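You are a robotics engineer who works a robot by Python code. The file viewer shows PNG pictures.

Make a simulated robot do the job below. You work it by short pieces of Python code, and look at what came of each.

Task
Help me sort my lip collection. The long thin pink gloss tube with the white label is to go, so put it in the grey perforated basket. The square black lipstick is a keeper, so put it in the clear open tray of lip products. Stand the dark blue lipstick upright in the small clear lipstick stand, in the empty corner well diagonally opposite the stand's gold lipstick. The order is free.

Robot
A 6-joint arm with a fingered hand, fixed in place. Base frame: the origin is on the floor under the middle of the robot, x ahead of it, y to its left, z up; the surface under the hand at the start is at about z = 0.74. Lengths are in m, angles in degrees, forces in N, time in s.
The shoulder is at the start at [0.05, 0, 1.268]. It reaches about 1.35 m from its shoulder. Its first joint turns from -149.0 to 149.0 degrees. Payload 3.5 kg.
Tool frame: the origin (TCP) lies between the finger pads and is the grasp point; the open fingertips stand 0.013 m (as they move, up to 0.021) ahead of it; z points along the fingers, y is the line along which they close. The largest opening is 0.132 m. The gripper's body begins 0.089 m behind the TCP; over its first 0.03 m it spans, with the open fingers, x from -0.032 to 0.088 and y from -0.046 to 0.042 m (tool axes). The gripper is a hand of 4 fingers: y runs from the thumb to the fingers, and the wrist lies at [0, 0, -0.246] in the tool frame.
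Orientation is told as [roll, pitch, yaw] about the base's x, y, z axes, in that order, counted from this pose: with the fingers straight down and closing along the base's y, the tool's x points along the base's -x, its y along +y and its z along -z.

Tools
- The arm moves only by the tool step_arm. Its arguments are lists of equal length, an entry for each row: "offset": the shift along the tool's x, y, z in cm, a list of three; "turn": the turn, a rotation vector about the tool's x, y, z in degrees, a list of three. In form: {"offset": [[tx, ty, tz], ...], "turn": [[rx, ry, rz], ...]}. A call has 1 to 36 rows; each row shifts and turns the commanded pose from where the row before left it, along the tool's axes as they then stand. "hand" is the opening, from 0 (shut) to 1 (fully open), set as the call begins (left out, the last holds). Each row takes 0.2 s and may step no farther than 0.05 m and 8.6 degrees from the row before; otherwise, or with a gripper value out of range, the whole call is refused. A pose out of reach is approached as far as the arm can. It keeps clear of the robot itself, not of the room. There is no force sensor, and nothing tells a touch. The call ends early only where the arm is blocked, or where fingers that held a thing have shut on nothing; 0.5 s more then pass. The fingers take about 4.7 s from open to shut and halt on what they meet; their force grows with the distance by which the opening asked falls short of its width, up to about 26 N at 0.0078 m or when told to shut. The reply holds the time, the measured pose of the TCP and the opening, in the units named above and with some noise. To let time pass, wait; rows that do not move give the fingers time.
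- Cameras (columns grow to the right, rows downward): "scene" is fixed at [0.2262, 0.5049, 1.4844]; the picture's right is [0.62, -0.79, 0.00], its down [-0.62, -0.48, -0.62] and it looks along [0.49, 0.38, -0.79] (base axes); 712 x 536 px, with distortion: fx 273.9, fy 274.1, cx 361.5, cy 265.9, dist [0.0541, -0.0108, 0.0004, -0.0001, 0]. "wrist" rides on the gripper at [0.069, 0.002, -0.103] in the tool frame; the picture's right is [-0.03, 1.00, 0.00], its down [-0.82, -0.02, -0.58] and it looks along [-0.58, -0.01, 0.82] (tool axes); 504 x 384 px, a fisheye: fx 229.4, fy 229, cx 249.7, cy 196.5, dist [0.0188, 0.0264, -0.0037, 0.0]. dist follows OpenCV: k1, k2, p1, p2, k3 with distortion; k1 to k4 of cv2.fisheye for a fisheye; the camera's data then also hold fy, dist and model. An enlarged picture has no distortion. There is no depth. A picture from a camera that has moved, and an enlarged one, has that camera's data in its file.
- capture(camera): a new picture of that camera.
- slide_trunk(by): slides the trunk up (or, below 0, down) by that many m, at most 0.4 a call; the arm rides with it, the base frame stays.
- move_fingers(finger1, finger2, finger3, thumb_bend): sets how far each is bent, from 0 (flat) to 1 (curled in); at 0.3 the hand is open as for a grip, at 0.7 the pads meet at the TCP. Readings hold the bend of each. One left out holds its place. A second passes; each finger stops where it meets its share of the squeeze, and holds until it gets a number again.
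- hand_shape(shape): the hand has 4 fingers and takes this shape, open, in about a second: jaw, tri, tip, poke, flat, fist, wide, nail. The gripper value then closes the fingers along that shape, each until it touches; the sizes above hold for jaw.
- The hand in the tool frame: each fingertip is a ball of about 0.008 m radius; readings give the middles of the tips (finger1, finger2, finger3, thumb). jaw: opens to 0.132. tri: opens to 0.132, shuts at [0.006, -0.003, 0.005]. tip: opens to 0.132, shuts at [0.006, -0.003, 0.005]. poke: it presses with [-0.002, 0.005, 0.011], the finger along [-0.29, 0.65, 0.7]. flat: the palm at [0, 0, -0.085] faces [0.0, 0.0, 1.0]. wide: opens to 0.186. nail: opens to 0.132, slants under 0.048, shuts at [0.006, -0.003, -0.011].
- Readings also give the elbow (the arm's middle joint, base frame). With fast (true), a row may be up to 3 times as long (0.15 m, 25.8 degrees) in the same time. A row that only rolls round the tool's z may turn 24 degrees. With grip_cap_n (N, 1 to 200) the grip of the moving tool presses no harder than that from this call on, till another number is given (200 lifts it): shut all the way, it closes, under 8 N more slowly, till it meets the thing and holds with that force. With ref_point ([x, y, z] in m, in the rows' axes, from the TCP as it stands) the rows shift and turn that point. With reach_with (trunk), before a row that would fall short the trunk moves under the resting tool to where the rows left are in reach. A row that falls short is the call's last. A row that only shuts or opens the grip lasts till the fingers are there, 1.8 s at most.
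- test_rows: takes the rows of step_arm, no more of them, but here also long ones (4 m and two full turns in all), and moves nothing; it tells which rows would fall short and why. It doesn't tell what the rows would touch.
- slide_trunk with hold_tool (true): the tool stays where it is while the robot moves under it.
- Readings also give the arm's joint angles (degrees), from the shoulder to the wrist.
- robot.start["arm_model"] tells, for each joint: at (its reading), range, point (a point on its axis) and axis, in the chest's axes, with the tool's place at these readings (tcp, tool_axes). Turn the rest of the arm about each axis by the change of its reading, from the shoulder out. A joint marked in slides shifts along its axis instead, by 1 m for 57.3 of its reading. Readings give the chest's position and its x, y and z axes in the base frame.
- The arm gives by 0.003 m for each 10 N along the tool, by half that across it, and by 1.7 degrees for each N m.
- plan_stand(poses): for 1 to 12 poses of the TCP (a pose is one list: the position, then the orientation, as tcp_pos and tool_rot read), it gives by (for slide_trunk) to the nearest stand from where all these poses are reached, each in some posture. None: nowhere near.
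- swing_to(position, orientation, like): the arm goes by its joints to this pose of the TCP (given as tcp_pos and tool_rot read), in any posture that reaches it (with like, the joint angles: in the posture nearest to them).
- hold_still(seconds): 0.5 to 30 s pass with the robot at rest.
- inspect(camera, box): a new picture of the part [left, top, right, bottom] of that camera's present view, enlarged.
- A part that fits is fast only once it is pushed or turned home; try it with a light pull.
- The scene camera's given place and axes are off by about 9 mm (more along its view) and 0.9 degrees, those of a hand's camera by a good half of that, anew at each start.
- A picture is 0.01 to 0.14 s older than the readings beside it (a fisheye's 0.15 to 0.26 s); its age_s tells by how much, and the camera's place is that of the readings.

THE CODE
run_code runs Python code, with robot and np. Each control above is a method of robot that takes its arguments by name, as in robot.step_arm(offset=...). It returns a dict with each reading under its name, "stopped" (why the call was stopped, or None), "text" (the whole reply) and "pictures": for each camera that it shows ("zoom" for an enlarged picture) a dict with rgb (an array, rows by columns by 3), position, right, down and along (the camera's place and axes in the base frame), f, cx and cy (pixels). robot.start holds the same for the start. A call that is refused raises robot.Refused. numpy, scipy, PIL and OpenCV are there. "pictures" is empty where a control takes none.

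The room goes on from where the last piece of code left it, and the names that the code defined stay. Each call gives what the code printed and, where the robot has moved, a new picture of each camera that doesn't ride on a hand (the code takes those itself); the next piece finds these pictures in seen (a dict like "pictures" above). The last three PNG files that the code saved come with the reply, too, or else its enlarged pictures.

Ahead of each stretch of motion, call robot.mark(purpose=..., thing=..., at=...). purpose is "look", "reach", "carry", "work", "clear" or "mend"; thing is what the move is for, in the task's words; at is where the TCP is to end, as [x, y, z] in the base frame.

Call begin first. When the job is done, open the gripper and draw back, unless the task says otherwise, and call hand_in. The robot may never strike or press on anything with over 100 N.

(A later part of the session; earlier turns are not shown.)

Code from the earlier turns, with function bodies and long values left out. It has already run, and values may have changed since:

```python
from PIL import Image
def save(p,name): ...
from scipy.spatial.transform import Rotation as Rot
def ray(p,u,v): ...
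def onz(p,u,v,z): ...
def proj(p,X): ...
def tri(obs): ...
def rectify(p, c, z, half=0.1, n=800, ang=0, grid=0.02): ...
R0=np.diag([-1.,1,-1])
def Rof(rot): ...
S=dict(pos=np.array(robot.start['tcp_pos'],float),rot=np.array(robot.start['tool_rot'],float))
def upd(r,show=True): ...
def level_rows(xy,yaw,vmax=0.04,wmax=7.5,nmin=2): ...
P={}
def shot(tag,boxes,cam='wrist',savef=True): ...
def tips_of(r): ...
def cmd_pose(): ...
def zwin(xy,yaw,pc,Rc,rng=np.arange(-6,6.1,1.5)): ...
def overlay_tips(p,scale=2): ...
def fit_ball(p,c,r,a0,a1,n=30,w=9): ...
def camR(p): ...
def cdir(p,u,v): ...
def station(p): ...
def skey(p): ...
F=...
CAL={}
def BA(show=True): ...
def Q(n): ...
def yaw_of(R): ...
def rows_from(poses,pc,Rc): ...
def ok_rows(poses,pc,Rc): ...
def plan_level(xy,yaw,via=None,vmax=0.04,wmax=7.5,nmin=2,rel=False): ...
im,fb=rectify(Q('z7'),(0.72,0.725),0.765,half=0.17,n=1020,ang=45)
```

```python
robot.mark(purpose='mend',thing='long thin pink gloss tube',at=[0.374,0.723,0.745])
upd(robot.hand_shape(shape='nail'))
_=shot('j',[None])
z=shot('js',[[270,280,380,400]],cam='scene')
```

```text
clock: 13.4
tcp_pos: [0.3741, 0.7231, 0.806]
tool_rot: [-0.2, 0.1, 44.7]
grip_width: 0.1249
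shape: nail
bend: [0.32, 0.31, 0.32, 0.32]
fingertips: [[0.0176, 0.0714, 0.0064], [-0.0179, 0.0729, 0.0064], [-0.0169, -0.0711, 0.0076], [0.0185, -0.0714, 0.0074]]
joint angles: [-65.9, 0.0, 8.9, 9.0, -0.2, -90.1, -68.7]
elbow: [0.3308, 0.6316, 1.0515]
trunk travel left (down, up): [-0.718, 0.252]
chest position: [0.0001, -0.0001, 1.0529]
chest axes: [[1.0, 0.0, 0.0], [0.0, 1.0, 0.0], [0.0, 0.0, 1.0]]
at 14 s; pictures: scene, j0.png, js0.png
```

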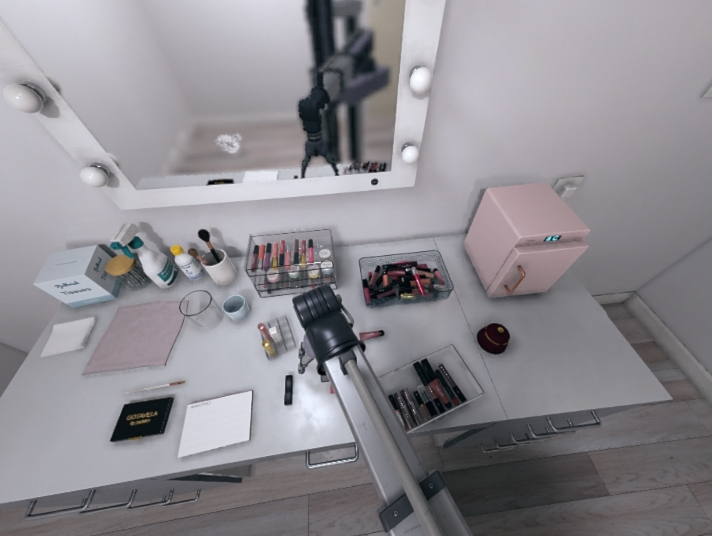

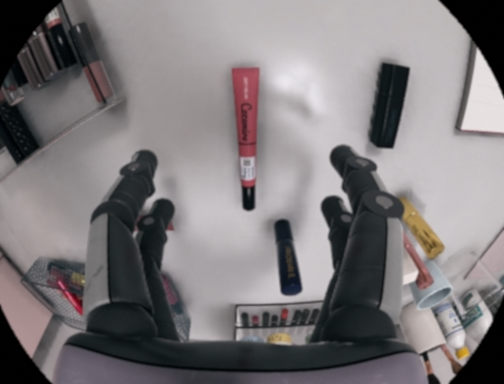

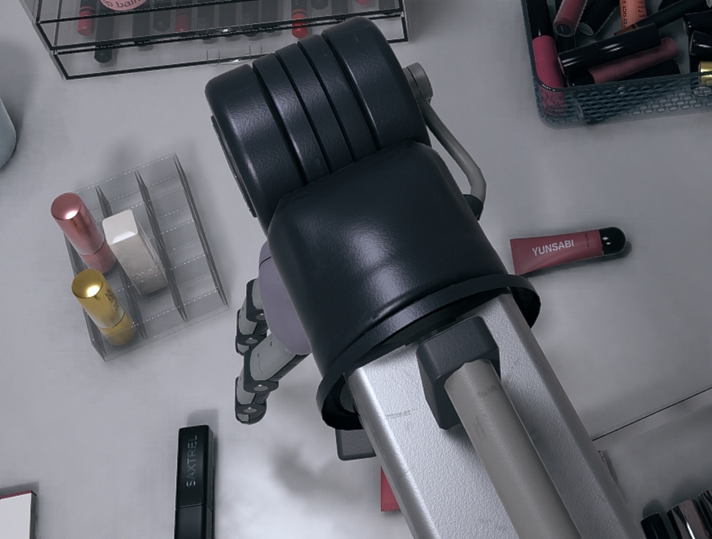

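```python
upd(robot.step_arm(offset=[[0,0,0]]*3,turn=[[0,0,0]]*3,hand=0.2,grip_cap_n=200))
_=shot('k',[None,[185,70,305,260]])
```

```text
clock: 16.3
tcp_pos: [0.374, 0.723, 0.806]
tool_rot: [-0.2, 0.1, 44.7]
grip_width: 0.027
shape: nail
bend: [0.67, 0.67, 0.68, 0.52]
fingertips: [[0.0179, 0.0214, -0.0111], [-0.0178, 0.0216, -0.0111], [-0.018, -0.022, -0.0116], [0.0177, -0.0212, -0.0115]]
joint angles: [-65.9, 0.0, 8.9, 9.0, -0.1, -90.1, -68.7]
elbow: [0.3308, 0.6316, 1.0515]
joints allow a turn about the tool's z of: [240.0, -100.0]
trunk travel left (down, up): [-0.718, 0.252]
chest position: [0.0001, -0.0001, 1.0529]
chest axes: [[1.0, 0.0, 0.0], [0.0, 1.0, 0.0], [0.0, 0.0, 1.0]]
at 16 s; pictures: scene, k0.png, k1.png
```

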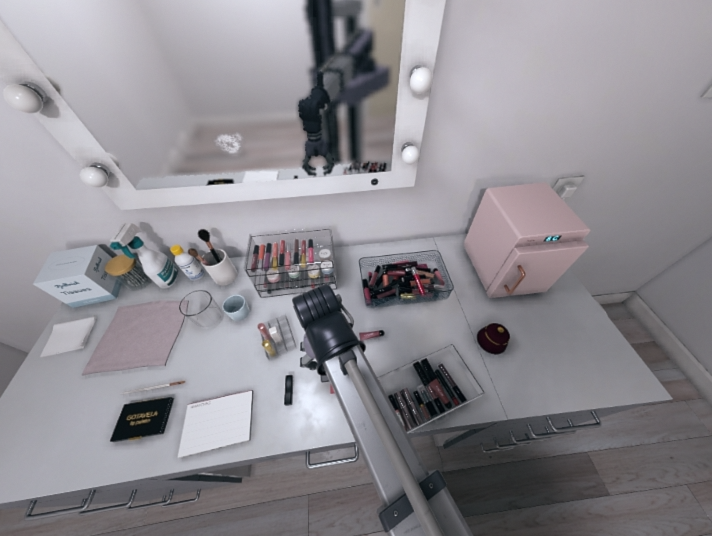

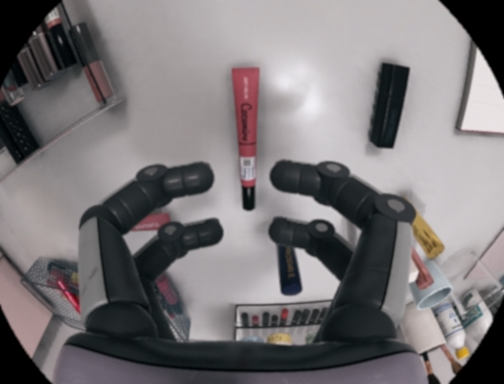

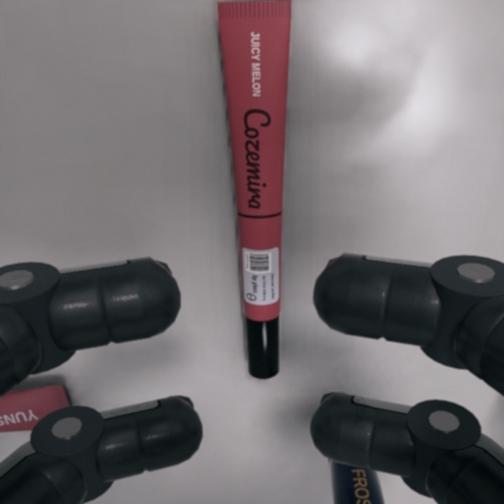

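```python
robot.mark(purpose='mend',thing='long thin pink gloss tube',at=[0.374,0.723,0.738])
upd(robot.slide_trunk(by=float(0.7385-S['pos'][2])))
_=shot('l',[None,[185,130,305,260]])
```

```text
clock: 17.6
tcp_pos: [0.3736, 0.7228, 0.7385]
tool_rot: [-0.2, 0.1, 44.7]
grip_width: 0.027
shape: nail
bend: [0.67, 0.67, 0.68, 0.52]
fingertips: [[0.0179, 0.0214, -0.0111], [-0.0178, 0.0216, -0.0111], [-0.018, -0.022, -0.0116], [0.0177, -0.0212, -0.0115]]
joint angles: [-65.9, 0.0, 8.9, 9.0, -0.1, -90.1, -68.7]
elbow: [0.3326, 0.6325, 0.9852]
trunk travel left (down, up): [-0.65, 0.32]
chest position: [0.0004, 0.0001, 0.9851]
chest axes: [[1.0, 0.0, 0.0], [0.0, 1.0, 0.0], [0.0, 0.0, 1.0]]
at 18 s; pictures: scene, l0.png, l1.png
```

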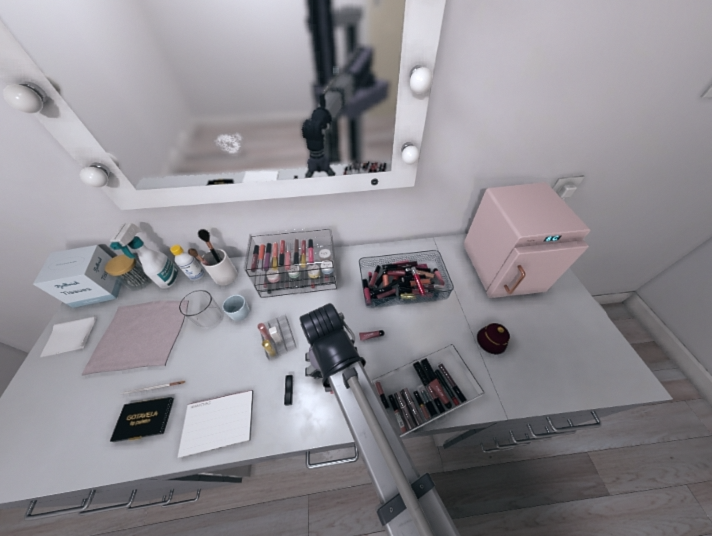

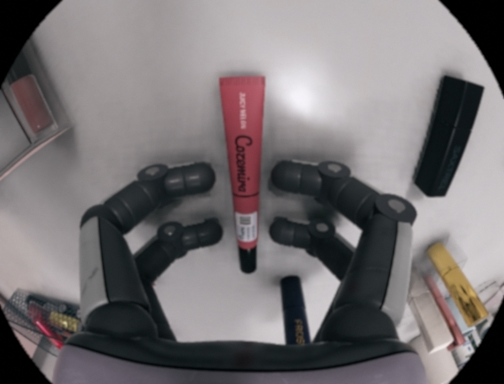

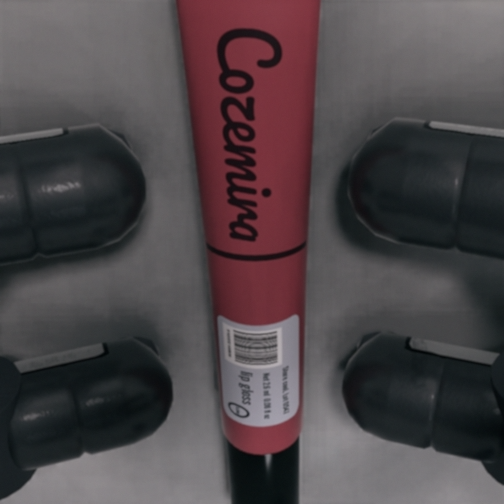

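```python
upd(robot.slide_trunk(by=-0.0018))
_=shot('m',[[185,130,305,260]])
```

```text
clock: 18.2
tcp_pos: [0.374, 0.7222, 0.7361]
tool_rot: [-0.2, 0.1, 44.7]
grip_width: 0.027
shape: nail
bend: [0.67, 0.67, 0.68, 0.52]
fingertips: [[0.0179, 0.0214, -0.0111], [-0.0178, 0.0216, -0.0111], [-0.018, -0.022, -0.0116], [0.0177, -0.0212, -0.0115]]
joint angles: [-65.9, 0.0, 8.9, 9.0, -0.1, -90.1, -68.7]
elbow: [0.3314, 0.6321, 0.9813]
trunk travel left (down, up): [-0.648, 0.322]
chest position: [-0.0002, -0.0006, 0.9842]
chest axes: [[1.0, 0.0, 0.0001], [0.0, 1.0, 0.0001], [-0.0001, -0.0001, 1.0]]
at 18 s; pictures: scene, m0.png
```

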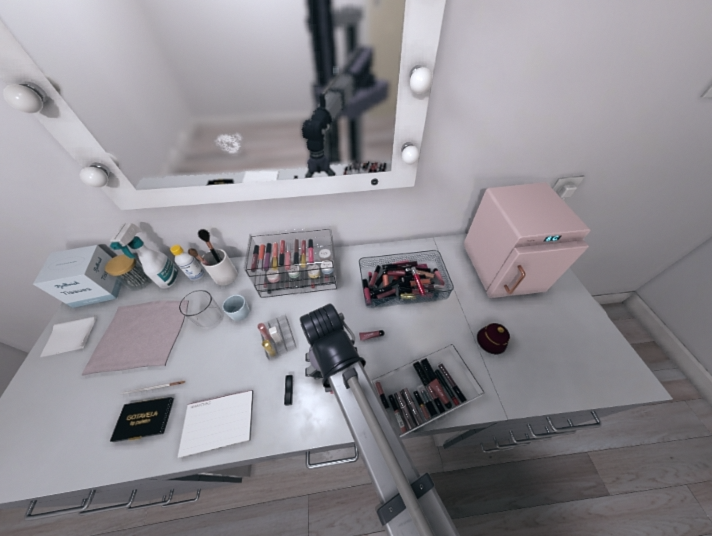

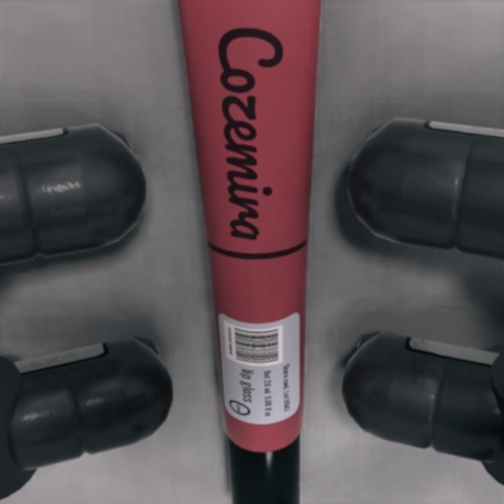

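```python
_=shot('m',[[185,130,305,260],None])
```

```text
at 18 s; pictures: m0.png, m1.png
```

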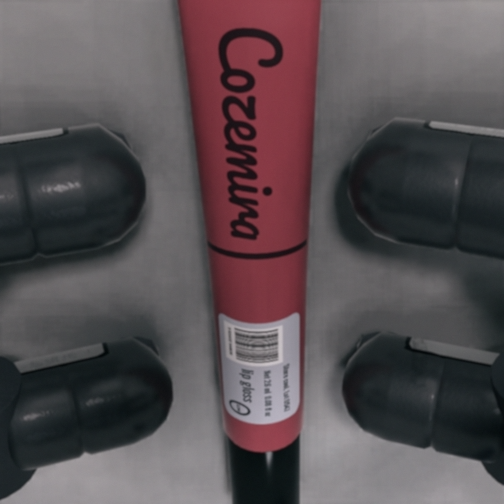

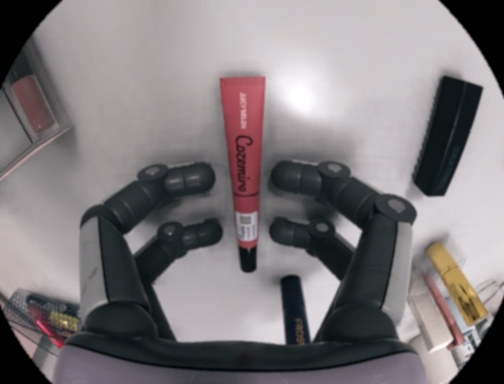

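```python
upd(robot.step_arm(offset=[[0,0,0]],turn=[[0,0,0]],hand=0.0,grip_cap_n=5))
_=shot('n',[[185,130,305,260],None])
```

```text
clock: 19.6
tcp_pos: [0.374, 0.7222, 0.7361]
tool_rot: [-0.2, 0.1, 44.7]
grip_width: 0.013
shape: nail
bend: [0.73, 0.73, 0.72, 0.55]
fingertips: [[0.0185, 0.0124, -0.0106], [-0.0185, 0.0122, -0.0116], [-0.0172, -0.0138, -0.0112], [0.0185, -0.0158, -0.012]]
joint angles: [-65.9, 0.0, 8.9, 9.0, -0.1, -90.1, -68.7]
elbow: [0.3314, 0.6321, 0.9813]
joints allow a turn about the tool's z of: [240.0, -100.0]
trunk travel left (down, up): [-0.648, 0.322]
chest position: [-0.0001, -0.0005, 0.9843]
chest axes: [[1.0, 0.0, 0.0], [0.0, 1.0, 0.0], [0.0, 0.0, 1.0]]
at 20 s; pictures: scene, n0.png, n1.png
```

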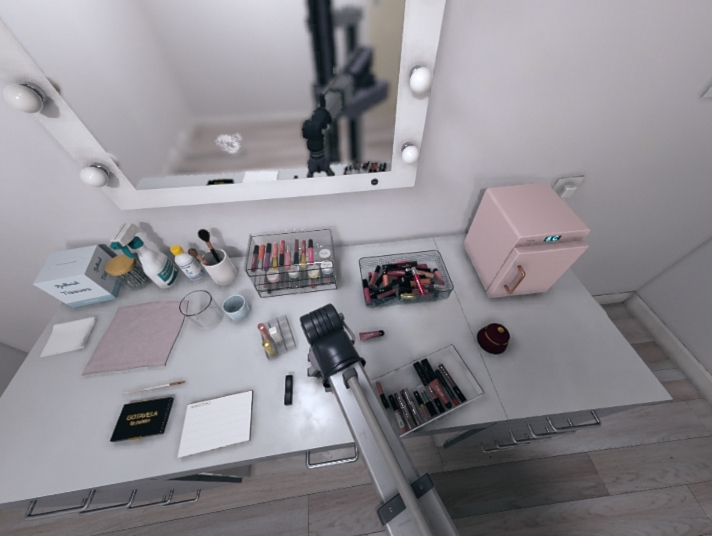

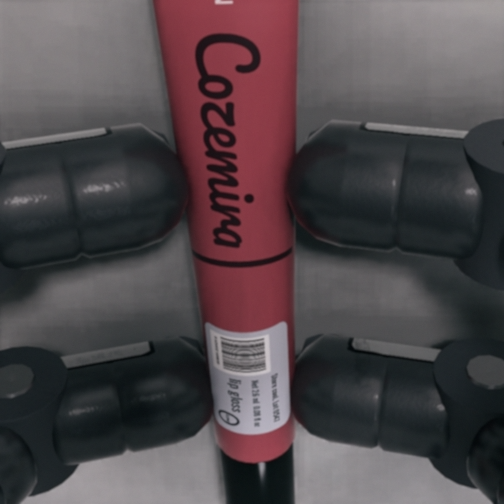

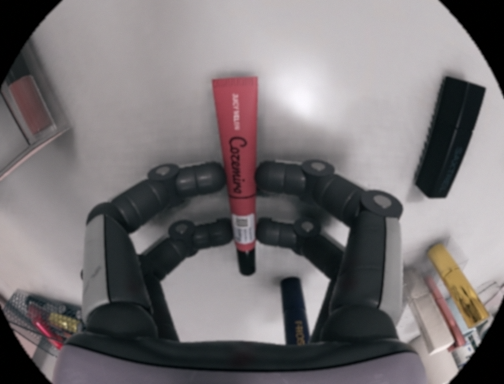

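```python
robot.mark(purpose='carry',thing='long thin pink gloss tube',at=[0.374,0.722,0.86])
r=robot.slide_trunk(by=0.010);upd(r)
if not r['stopped'] and r['grip_width']>0.008:
    r=robot.slide_trunk(by=float(0.86-S['pos'][2]));upd(r)
_=shot('o',[[185,130,305,260],None])
```

```text
clock: 20.4
tcp_pos: [0.3738, 0.7227, 0.7472]
tool_rot: [-0.2, 0.1, 44.7]
grip_width: 0.013
shape: nail
bend: [0.73, 0.73, 0.72, 0.55]
fingertips: [[0.0185, 0.0124, -0.0106], [-0.0185, 0.0122, -0.0116], [-0.0172, -0.0138, -0.0112], [0.0185, -0.0158, -0.012]]
joint angles: [-65.9, 0.0, 8.9, 9.0, -0.1, -90.1, -68.7]
elbow: [0.3345, 0.6326, 0.9925]
trunk travel left (down, up): [-0.658, 0.312]
chest position: [0.0009, 0.0007, 0.9939]
chest axes: [[1.0, 0.0, 0.0], [0.0, 1.0, -0.0001], [0.0, 0.0001, 1.0]]
clock: 22.3
tcp_pos: [0.3744, 0.7233, 0.8606]
tool_rot: [-0.2, 0.1, 44.7]
grip_width: 0.013
shape: nail
bend: [0.73, 0.73, 0.72, 0.55]
fingertips: [[0.0185, 0.0124, -0.0106], [-0.0185, 0.0122, -0.0116], [-0.0172, -0.0138, -0.0112], [0.0185, -0.0158, -0.012]]
joint angles: [-65.9, 0.0, 8.9, 9.0, -0.1, -90.1, -68.7]
elbow: [0.3318, 0.6322, 1.1085]
trunk travel left (down, up): [-0.771, 0.199]
chest position: [0.0001, 0.0003, 1.1064]
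chest axes: [[1.0, 0.0, 0.0], [0.0, 1.0, 0.0], [0.0, 0.0, 1.0]]
at 22 s; pictures: scene, o0.png, o1.png
```

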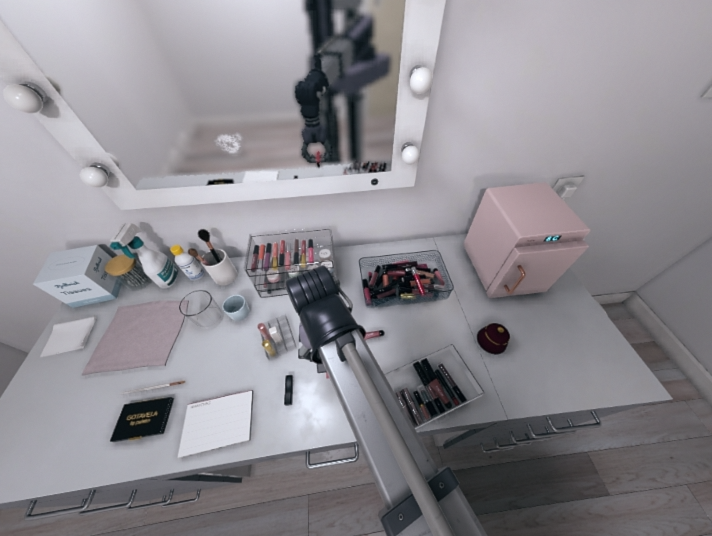

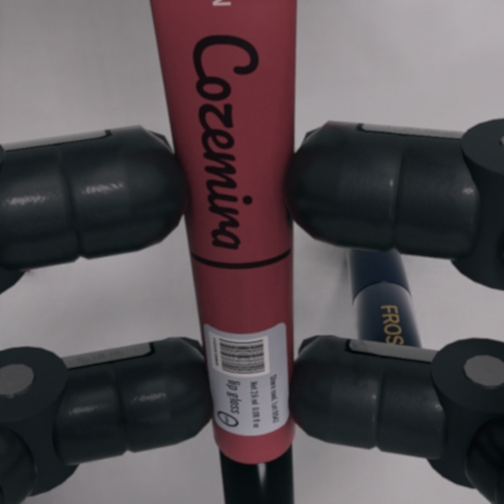

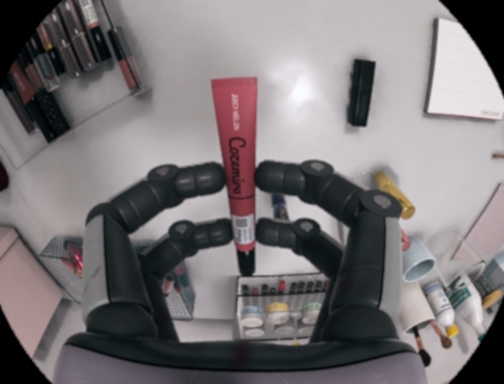

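```python
im,fb=rectify(Q('wb'),(0.72,0.725),0.765,half=0.17,n=1020,ang=45)
im=(255*(im/255.)**0.7).astype(np.uint8)
Image.fromarray(im).save('bask2.png')
_=shot('zb',[[356,250,412,310]],cam='scene',savef=False)
im,fb=rectify(Q('zb0'),(0.72,0.725),0.765,half=0.17,n=1020,ang=45)
im=(255*(im/255.)**0.6).astype(np.uint8)
Image.fromarray(im).save('bask.png')
```

```text
at 22 s; pictures: bask2.png, bask.png
```

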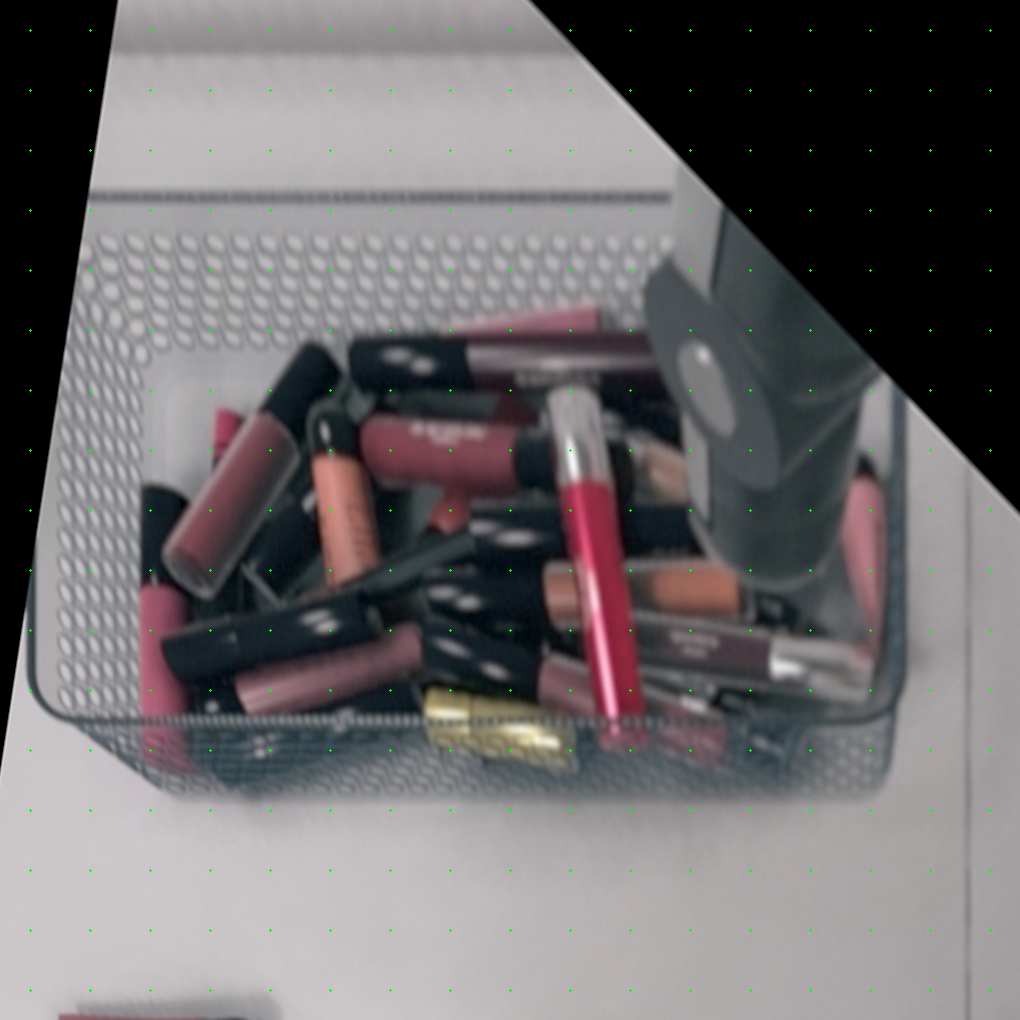

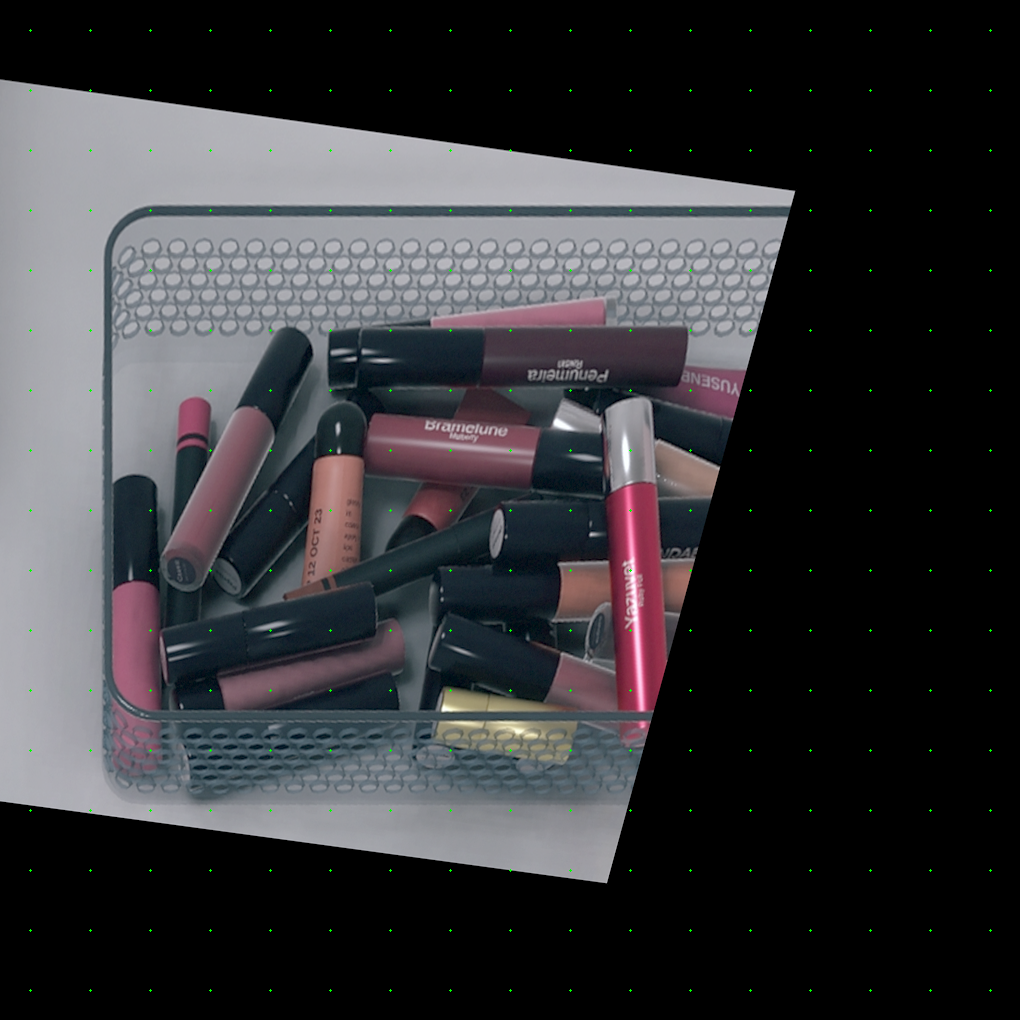

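```python
B=fb(371,531);print(B)
rows=plan_level(B[:2],20,vmax=0.035)
robot.mark(purpose='carry',thing='long thin pink gloss tube',at=[float(B[0]),float(B[1]),0.779])
upd(robot.step_arm(**rows))
_=shot('p',[None,[130,60,250,190],[240,60,370,190]])
```

```text
[0.6823 0.7528 0.765 ]
n 14 dz [-0. -0.  0. -0.  1.  1.  1.  0.  1. -0.  0.  0.  0. -1.] True
clock: 25.6
tcp_pos: [0.6832, 0.7532, 0.8604]
tool_rot: [0.1, -0.3, 20.0]
grip_width: 0.013
shape: nail
bend: [0.73, 0.73, 0.72, 0.55]
fingertips: [[0.0185, 0.0124, -0.0106], [-0.0185, 0.0122, -0.0116], [-0.0172, -0.0138, -0.0112], [0.0185, -0.0158, -0.012]]
joint angles: [-49.9, 0.0, 14.3, 14.4, 0.0, -89.8, -60.1]
elbow: [0.6154, 0.677, 1.1064]
joints allow a turn about the tool's z of: [230.0, -110.0]
trunk travel left (down, up): [-0.771, 0.199]
chest position: [-0.0002, 0.0002, 1.1062]
chest axes: [[1.0, 0.0, 0.0], [0.0, 1.0, 0.0], [0.0, 0.0, 1.0]]
at 26 s; pictures: scene, p0.png, p1.png, p2.png
```

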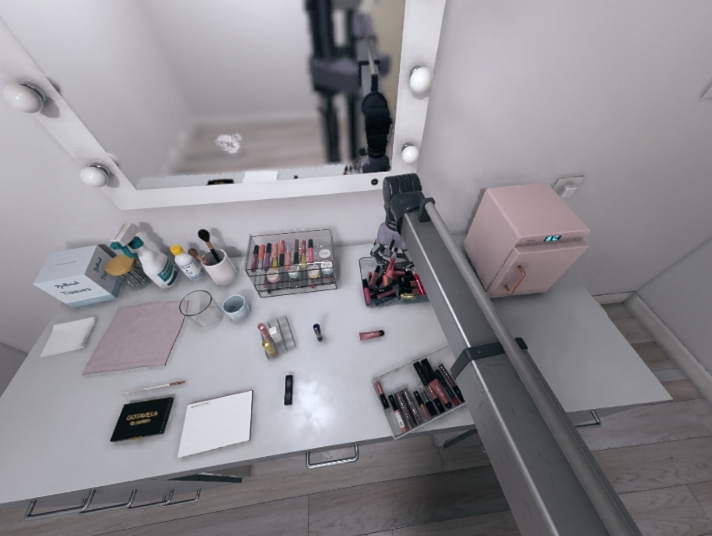

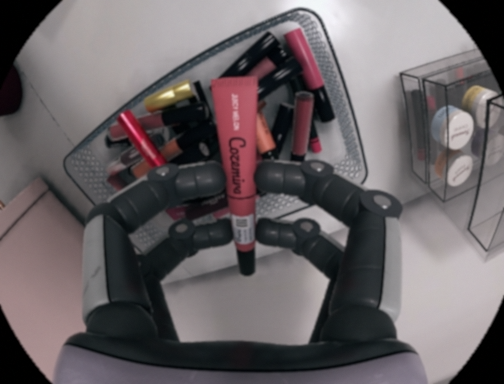

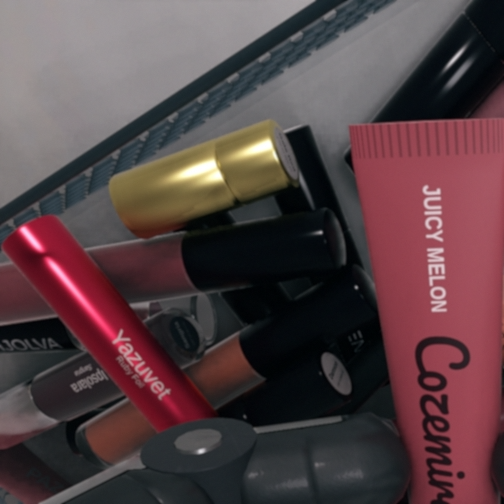

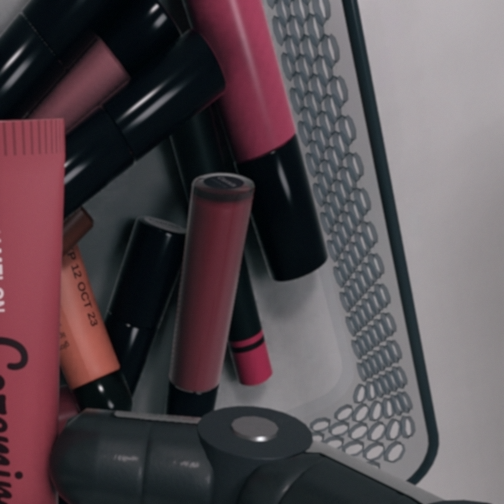

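```python
def sc(u,v): return (Q('zb0'),*proj(Q('zb0'),fb(u,v)))
def wbb(u,v): return (Q('wb'),*proj(Q('wb'),fb(u,v)))
Rn=Rof(S['rot']);tool=lambda X:Rn.T@(X-S['pos'])
for n,o in dict(wine=[sc(181,571),(Q('p2'),224,182)],undae=[sc(497,532),(Q('p1'),336,373)],Y=[sc(630,625),(Q('p1'),121,337)],t=[sc(635,563),(Q('p1'),162,393)],
  orangecap=[sc(339,456),(Q('p2'),95,383)],bram=[sc(466,429),wbb(447,431)],pen=[sc(568,376),wbb(558,377)],blkseam=[sc(245,628),(Q('p2'),117,130)]).items():
    X,e=tri(o);print(n,X,e,tool(X)[:2])
for u,v in [(350,10),(395,250),(432,440)]: print(tool(onz(Q('p2'),u,v,0.796)))
for u,v in [(0,218),(190,90),(320,2)]: print(tool(onz(Q('p1'),u,v,0.796)))
for u,v in [(305,208),(200,250)]: print(tool(onz(Q('p0'),u,v,0.796)))
```

```text
wine [0.6291 0.7889 0.7632] [0. 0.] [0.0391 0.0519]
undae [0.7024 0.7189 0.7784] [0.0004 0.0004] [-0.0058 -0.0389]
Y [0.7058 0.6644 0.7873] [0.0001 0.0001] [ 0.0095 -0.0913]
t [0.7175 0.6766 0.7909] [0.0009 0.0009] [-0.0057 -0.0839]
orangecap [0.6907 0.7767 0.768 ] [0.0003 0.0003] [-0.0145  0.0193]
bram [0.7211 0.7505 0.7749] [0.0007 0.0007] [-0.0342 -0.0156]
pen [0.7606 0.7408 0.7706] [0.0004 0.0004] [-0.068  -0.0383]
blkseam [0.6262 0.757  0.7716] [0.0003 0.0003] [0.0528 0.0229]
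[0.0749 0.0647 0.0641]
[0.0294 0.0856 0.0644]
[-0.021   0.1092  0.0647]
[ 0.0409 -0.105   0.064 ]
[ 0.0644 -0.0558  0.064 ]
[ 0.0782 -0.0269  0.0639]
[-0.0614  0.0542  0.0648]
[-0.1198 -0.057   0.0649]
at 26 s; pictures: none, as the robot has not moved
```

```python
def in_tool(n,u,v,x):
    d=CAL['mR']@cdir(P[n],u,v);o=CAL['mt'];return o+d*(x-o[0])/d[0]
for n,pts in dict(p1=[(198,442),(142,452),(256,433)],p2=[(254,430),(199,425),(312,440)],p0=[(377,201),(352,200),(402,208)],k0=[(331,168),(395,205)],e2=[(215,140),(157,138),(272,152),(392,272),(303,258),(486,305)],h0=[(310,160),(357,196)]).items():
    print(n,[in_tool(n,u,v,0.028) for u,v in pts])
```

```text
p1 [array([ 0.028 , -0.0352, -0.0205]), array([ 0.028, -0.042, -0.023]), array([ 0.028 , -0.0278, -0.0182])]
p2 [array([ 0.028,  0.033, -0.02 ]), array([ 0.028 ,  0.0258, -0.0182]), array([ 0.028 ,  0.0399, -0.0231])]
p0 [array([ 0.028 ,  0.05  , -0.0456]), array([ 0.028 ,  0.0399, -0.0446]), array([ 0.028 ,  0.0587, -0.0502])]
k0 [array([ 0.028 ,  0.0391, -0.0207]), array([ 0.028 ,  0.0566, -0.0483])]
e2 [array([ 0.028 ,  0.0424, -0.0141]), array([ 0.028 ,  0.0346, -0.0131]), array([ 0.028 ,  0.0488, -0.0181]), array([ 0.028 ,  0.051 , -0.0453]), array([ 0.028 ,  0.043 , -0.0425]), array([ 0.028 ,  0.0572, -0.0509])]
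h0 [array([ 0.028 ,  0.0313, -0.013 ]), array([ 0.028 ,  0.0429, -0.0422])]
at 26 s; pictures: none, as the robot has not moved
```

```python
dxy=(Rn@np.array([-0.002,0.010,0]))[:2]
rows=plan_level(dxy,0,rel=True)
robot.mark(purpose='carry',thing='long thin pink gloss tube',at=[float(S['pos'][0]+dxy[0]),float(S['pos'][1]+dxy[1]),0.777])
upd(robot.step_arm(**rows),False)
r=robot.slide_trunk(by=float(0.777-S['pos'][2]));upd(r)
_=shot('q',[None,[160,120,330,290]])
_=shot('qs',[[350,240,440,320]],cam='scene')
```

```text
n 2 dz [1. 1.] True
clock: 27.7
tcp_pos: [0.6823, 0.7619, 0.7774]
tool_rot: [0.1, -0.3, 20.0]
grip_width: 0.013
shape: nail
bend: [0.73, 0.73, 0.72, 0.55]
fingertips: [[0.0185, 0.0124, -0.0106], [-0.0185, 0.0122, -0.0116], [-0.0172, -0.0138, -0.0112], [0.0185, -0.0158, -0.012]]
joint angles: [-50.4, 0.0, 14.5, 14.6, 0.0, -89.8, -59.6]
elbow: [0.6173, 0.6879, 1.0242]
trunk travel left (down, up): [-0.689, 0.281]
chest position: [0.0012, 0.0001, 1.0241]
chest axes: [[1.0, 0.0, 0.0], [0.0, 1.0, 0.0], [0.0, 0.0, 1.0]]
at 28 s; pictures: scene, q0.png, q1.png, qs0.png
```

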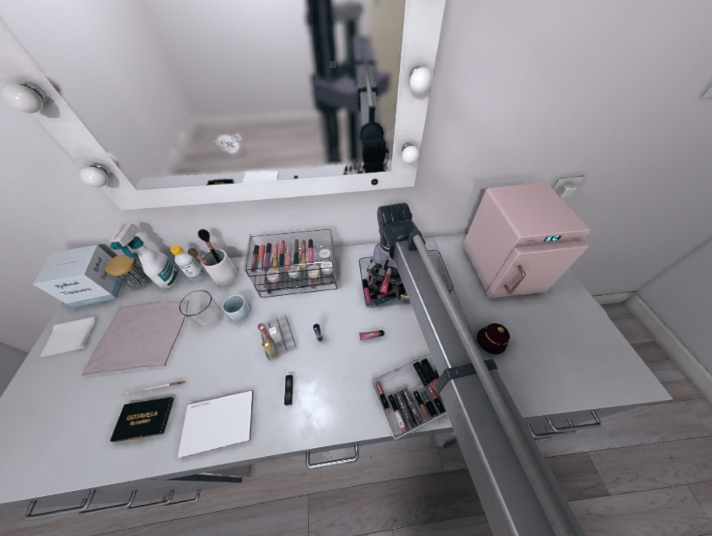

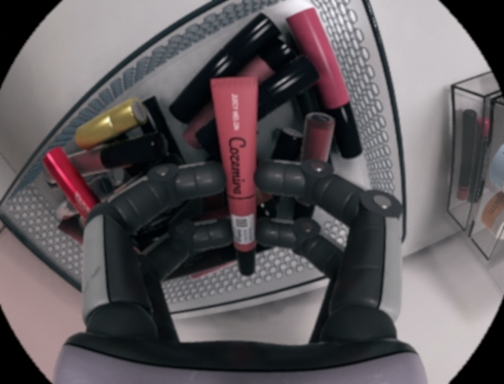

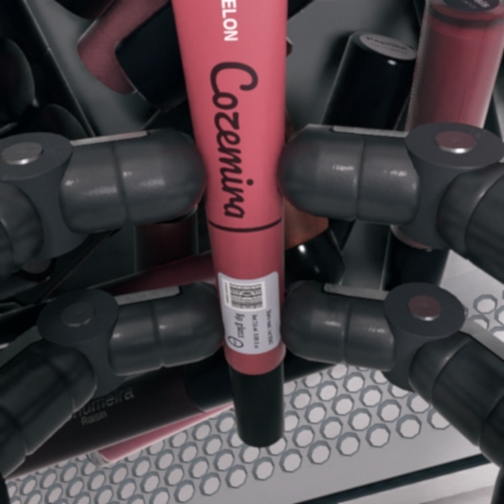

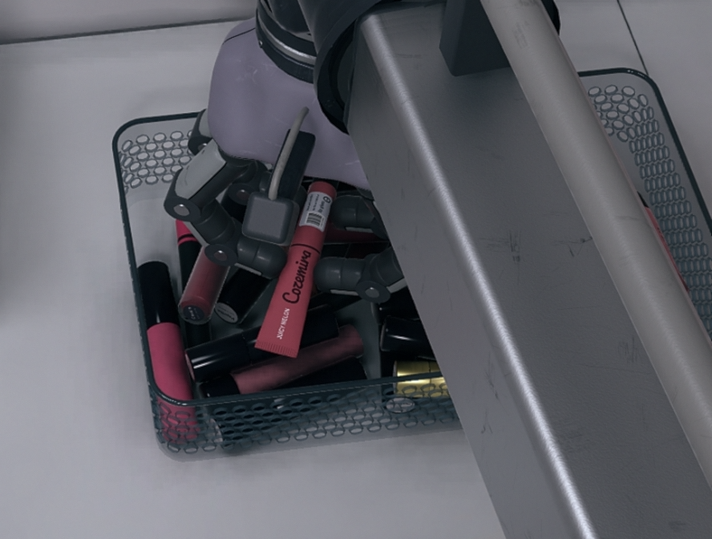

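```python
robot.mark(purpose='clear',thing='long thin pink gloss tube',at=[0.682,0.762,0.865])
upd(robot.step_arm(offset=[[0,0,0]],turn=[[0,0,0]],hand=0.19))
_=shot('r',[None])
upd(robot.slide_trunk(by=float(0.865-S['pos'][2])))
_=shot('s',[None,[190,60,320,200]])
```

```text
clock: 29.0
tcp_pos: [0.6823, 0.7619, 0.7774]
tool_rot: [0.1, -0.3, 20.0]
grip_width: 0.0244
shape: nail
bend: [0.68, 0.68, 0.68, 0.51]
fingertips: [[0.0182, 0.0202, -0.0112], [-0.019, 0.0202, -0.0106], [-0.0177, -0.0199, -0.0109], [0.0176, -0.021, -0.0107]]
joint angles: [-50.4, 0.0, 14.5, 14.6, 0.0, -89.8, -59.6]
elbow: [0.6173, 0.6879, 1.0242]
joints allow a turn about the tool's z of: [230.0, -110.0]
trunk travel left (down, up): [-0.689, 0.281]
chest position: [0.0012, 0.0001, 1.0242]
chest axes: [[1.0, 0.0, 0.0], [0.0, 1.0, 0.0], [0.0, 0.0, 1.0]]
clock: 30.8
tcp_pos: [0.6802, 0.7625, 0.8634]
tool_rot: [0.1, -0.3, 20.0]
grip_width: 0.0248
shape: nail
bend: [0.68, 0.68, 0.68, 0.51]
fingertips: [[0.0182, 0.0202, -0.0112], [-0.019, 0.0202, -0.0106], [-0.018, -0.0212, -0.0115], [0.0176, -0.021, -0.0107]]
joint angles: [-50.4, 0.0, 14.5, 14.6, 0.0, -89.8, -59.6]
elbow: [0.615, 0.6835, 1.11]
trunk travel left (down, up): [-0.776, 0.194]
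chest position: [-0.0001, -0.0001, 1.1105]
chest axes: [[1.0, 0.0, -0.0001], [0.0, 1.0, -0.0001], [0.0001, 0.0001, 1.0]]
at 31 s; pictures: scene, r0.png, s0.png, s1.png
```

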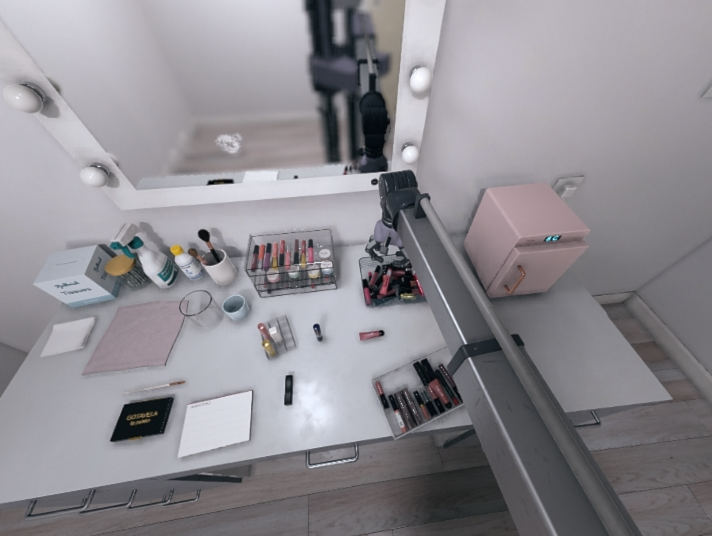

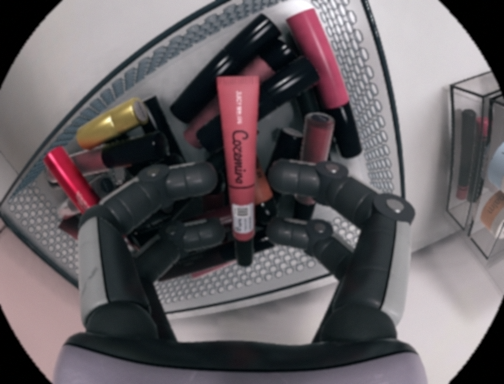

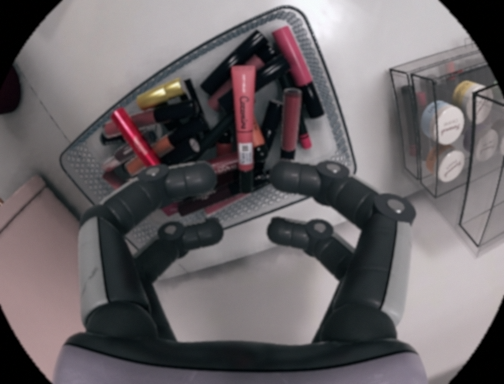

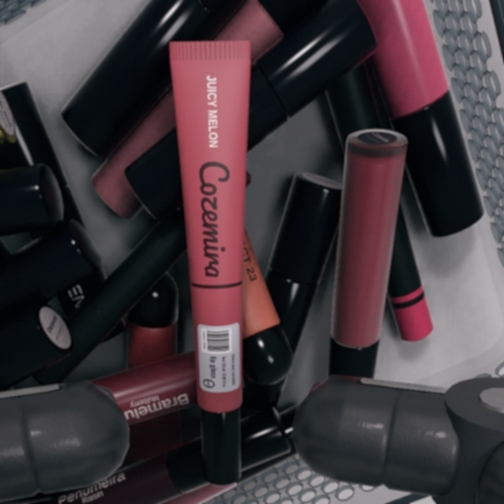

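```python
_=shot('t',[[380,30,504,260]])
_=shot('ts',[[235,220,350,305],[262,308,304,350]],cam='scene')
```

```text
at 31 s; pictures: t0.png, ts0.png, ts1.png
```

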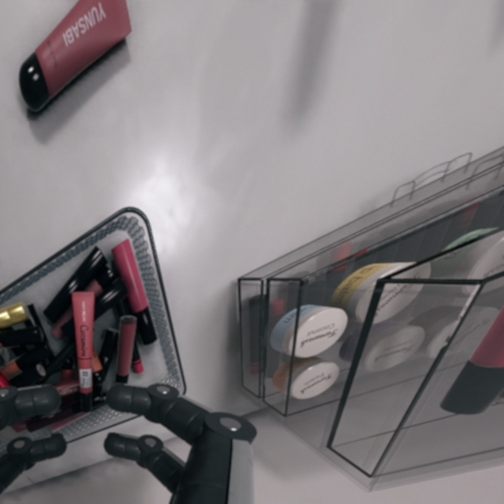

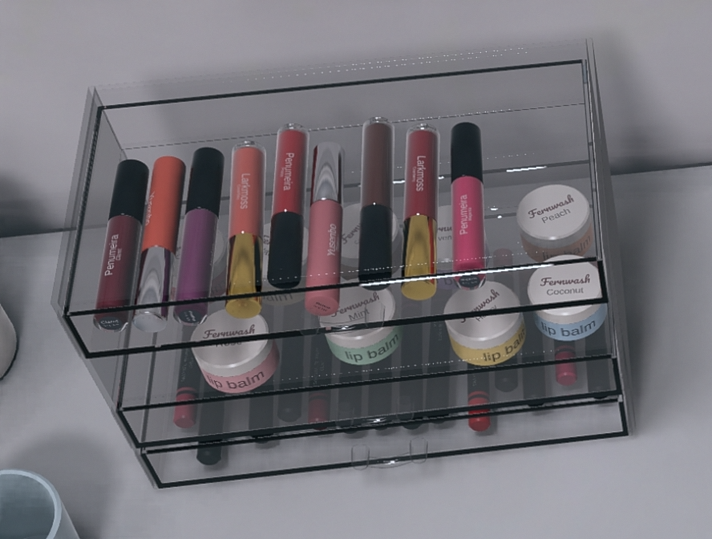

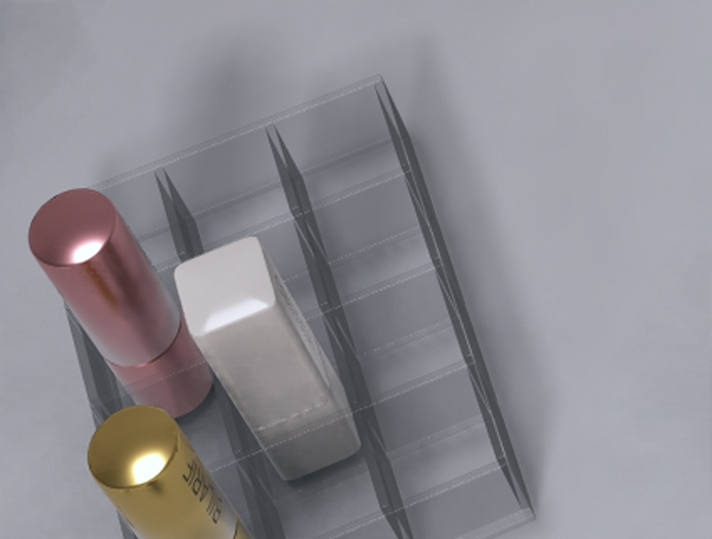

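```python
q=Q('ts0')
A=onz(q,157,490,0.74);Bq=onz(q,636,434,0.74);print('front bottom',A,Bq)
for z in (0.86,0.88,0.90,0.92): print(z,onz(q,50,305,z),onz(q,607,255,z),onz(q,592,38,z))
print(tri([(q,604,300),(Q('t0'),380,281)]),tri([(q,599,258),(Q('t0'),481,283)]),tri([(q,627,433),(Q('t0'),239,279)]))
print('handle',onz(q,352,466,0.755),onz(q,426,458,0.755),onz(q,390,467,0.755))
q=Q('ts1')
FR=onz(q,536,517,0.7405);print(FR, onz(Q('z4'),258,486,0.7405))
FL=onz(Q('z4'),258,486,0.7405)
ex=(FL-FR)/np.linalg.norm(FL-FR);ey=np.array([ex[1],-ex[0],0]);print(ex,ey,np.linalg.norm(FL-FR))
def onplane(q,u,v,p0,n):
    o,d=ray(q,u,v);return o+d*((p0-o)@n)/(d@n)
for u,v in [(381,75),(410,167),(440,260),(473,358),(507,455)]:
    X=onplane(q,u,v,FR,ex);print(X,(X-FR)@ey)
```

```text
front bottom [0.3962 1.0495 0.74  ] [0.5698 0.8774 0.74  ]
0.86 [0.4046 1.0807 0.86  ] [0.5833 0.8942 0.86  ] [0.6901 0.999  0.86  ]
0.88 [0.399  1.0621 0.88  ] [0.572  0.8816 0.88  ] [0.6753 0.9831 0.88  ]
0.9 [0.3935 1.0435 0.9   ] [0.5606 0.869  0.9   ] [0.6605 0.9671 0.9   ]
0.92 [0.3879 1.0249 0.92  ] [0.5493 0.8565 0.92  ] [0.6457 0.9512 0.92  ]
(array([0.5651, 0.8805, 0.853 ]), array([0.001, 0.001])) (array([0.5654, 0.88  , 0.8839]), array([0.0009, 0.0009])) (array([0.5654, 0.8789, 0.744 ]), array([0.0006, 0.0006]))
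handle [0.4618 0.9711 0.755 ] [0.4878 0.9448 0.755 ] [0.473  0.9554 0.755 ]
[0.3511 0.8378 0.7405] [0.2823 0.8728 0.7405]
[-0.891   0.4541  0.    ] [0.4541 0.891  0.    ] 0.07717514285728563
[0.399  0.9318 0.7636] 0.10553251088129077
[0.3859 0.906  0.7692] 0.07652877422919246
[0.3737 0.8822 0.7725] 0.0498418067736958
[0.3625 0.8602 0.7716] 0.025120446293662835
[0.3526 0.8408 0.7666] 0.0033861212422371563
at 31 s; pictures: none, as the robot has not moved
```

```python
blue=CAL['X']['blueTop'];yw=63.0;fw=np.array([np.cos(np.radians(yw)),np.sin(np.radians(yw))])
T=blue[:2]+0.018*fw;print(T)
rows=plan_level(T,yw,via=(0.52,0.715))
robot.mark(purpose='reach',thing='dark blue lipstick',at=[float(T[0]),float(T[1]),0.79])
upd(robot.step_arm(**rows,hand=0.95))
_=shot('u',[None,[290,110,400,225],[210,90,290,170]])
```

```text
[0.4197 0.8241]
n 12 dz [ 0.  0.  0. -0.  1.  1.  1.  0.  1. -0. -0.  0.] True
clock: 32.4
tcp_pos: [0.5476, 0.7507, 0.8642]
tool_rot: [-0.2, 0.0, 39.9]
grip_width: 0.1259
shape: nail
bend: [0.32, 0.32, 0.32, 0.32]
fingertips: [[0.0178, 0.0714, 0.0064], [-0.0184, 0.0707, 0.0048], [-0.0177, -0.0702, 0.0049], [0.0187, -0.0708, 0.0055]]
joint angles: [-56.6, 0.0, 12.0, 12.1, -0.2, -89.9, -73.3]
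elbow: [0.4899, 0.6701, 1.1106]
out of reach, approached as far as the arm can: row 6 (row 6: the arm can't take that pose from this posture; short by 0.012 m and 2.0 degrees)
joints allow a turn about the tool's z of: [240.0, -100.0]
trunk travel left (down, up): [-0.776, 0.194]
chest position: [-0.0001, -0.0002, 1.1106]
chest axes: [[1.0, 0.0, -0.0001], [0.0, 1.0, 0.0], [0.0001, 0.0, 1.0]]
at 32 s; pictures: scene, u0.png, u1.png, u2.png
```

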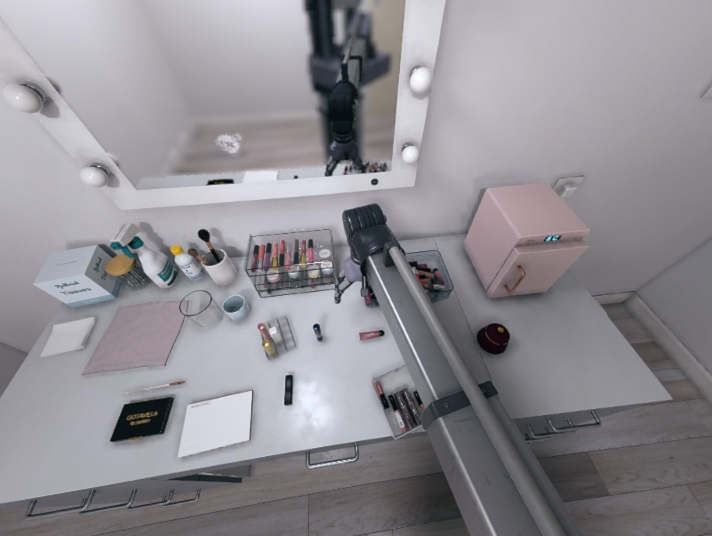

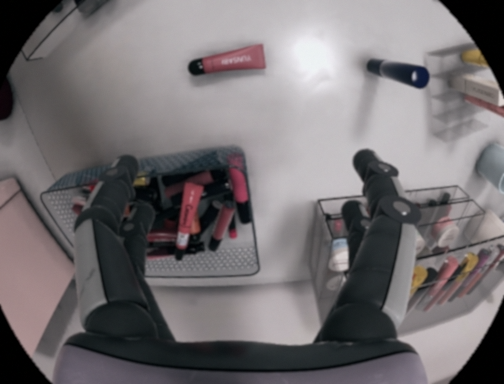

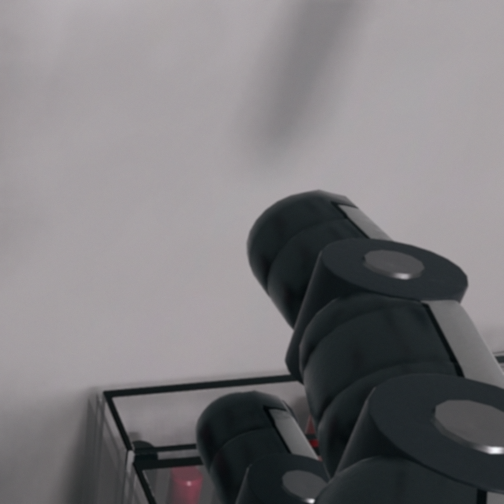

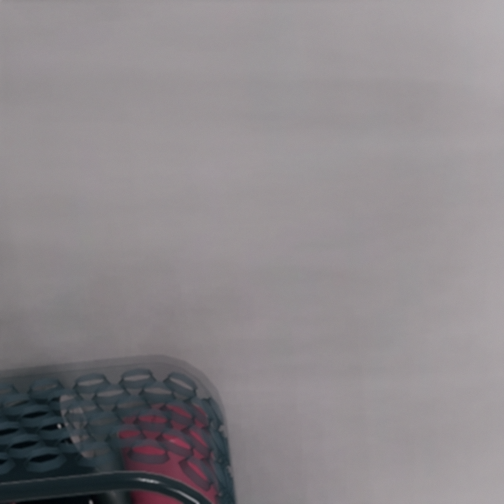

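```python
_=shot('v',[[420,40,500,145],[360,50,435,95],[425,100,490,145]])
pc,Rc=cmd_pose();print(pc,Rot.from_matrix(Rc@R0.T).as_euler('xyz',degrees=True))
print(zwin(pc[:2],yaw_of(Rc),pc,Rc,np.arange(-5,5.1,0.5)))
print(zwin(T,yw,pc,Rc,np.arange(-5,5.1,0.5)))
```

```text
[0.5473 0.7532 0.8629] [ 0.0021 -0.0049 39.7322]
[-2.5, -2.0, -1.5, -1.0, -0.5, 0.0, 0.5, 1.0, 1.5, 2.0, 2.5, 3.0]
[-1.0, -0.5, 0.0, 0.5, 1.0, 1.5, 2.0, 2.5, 3.0]
at 32 s; pictures: scene, v0.png, v1.png, v2.png
```

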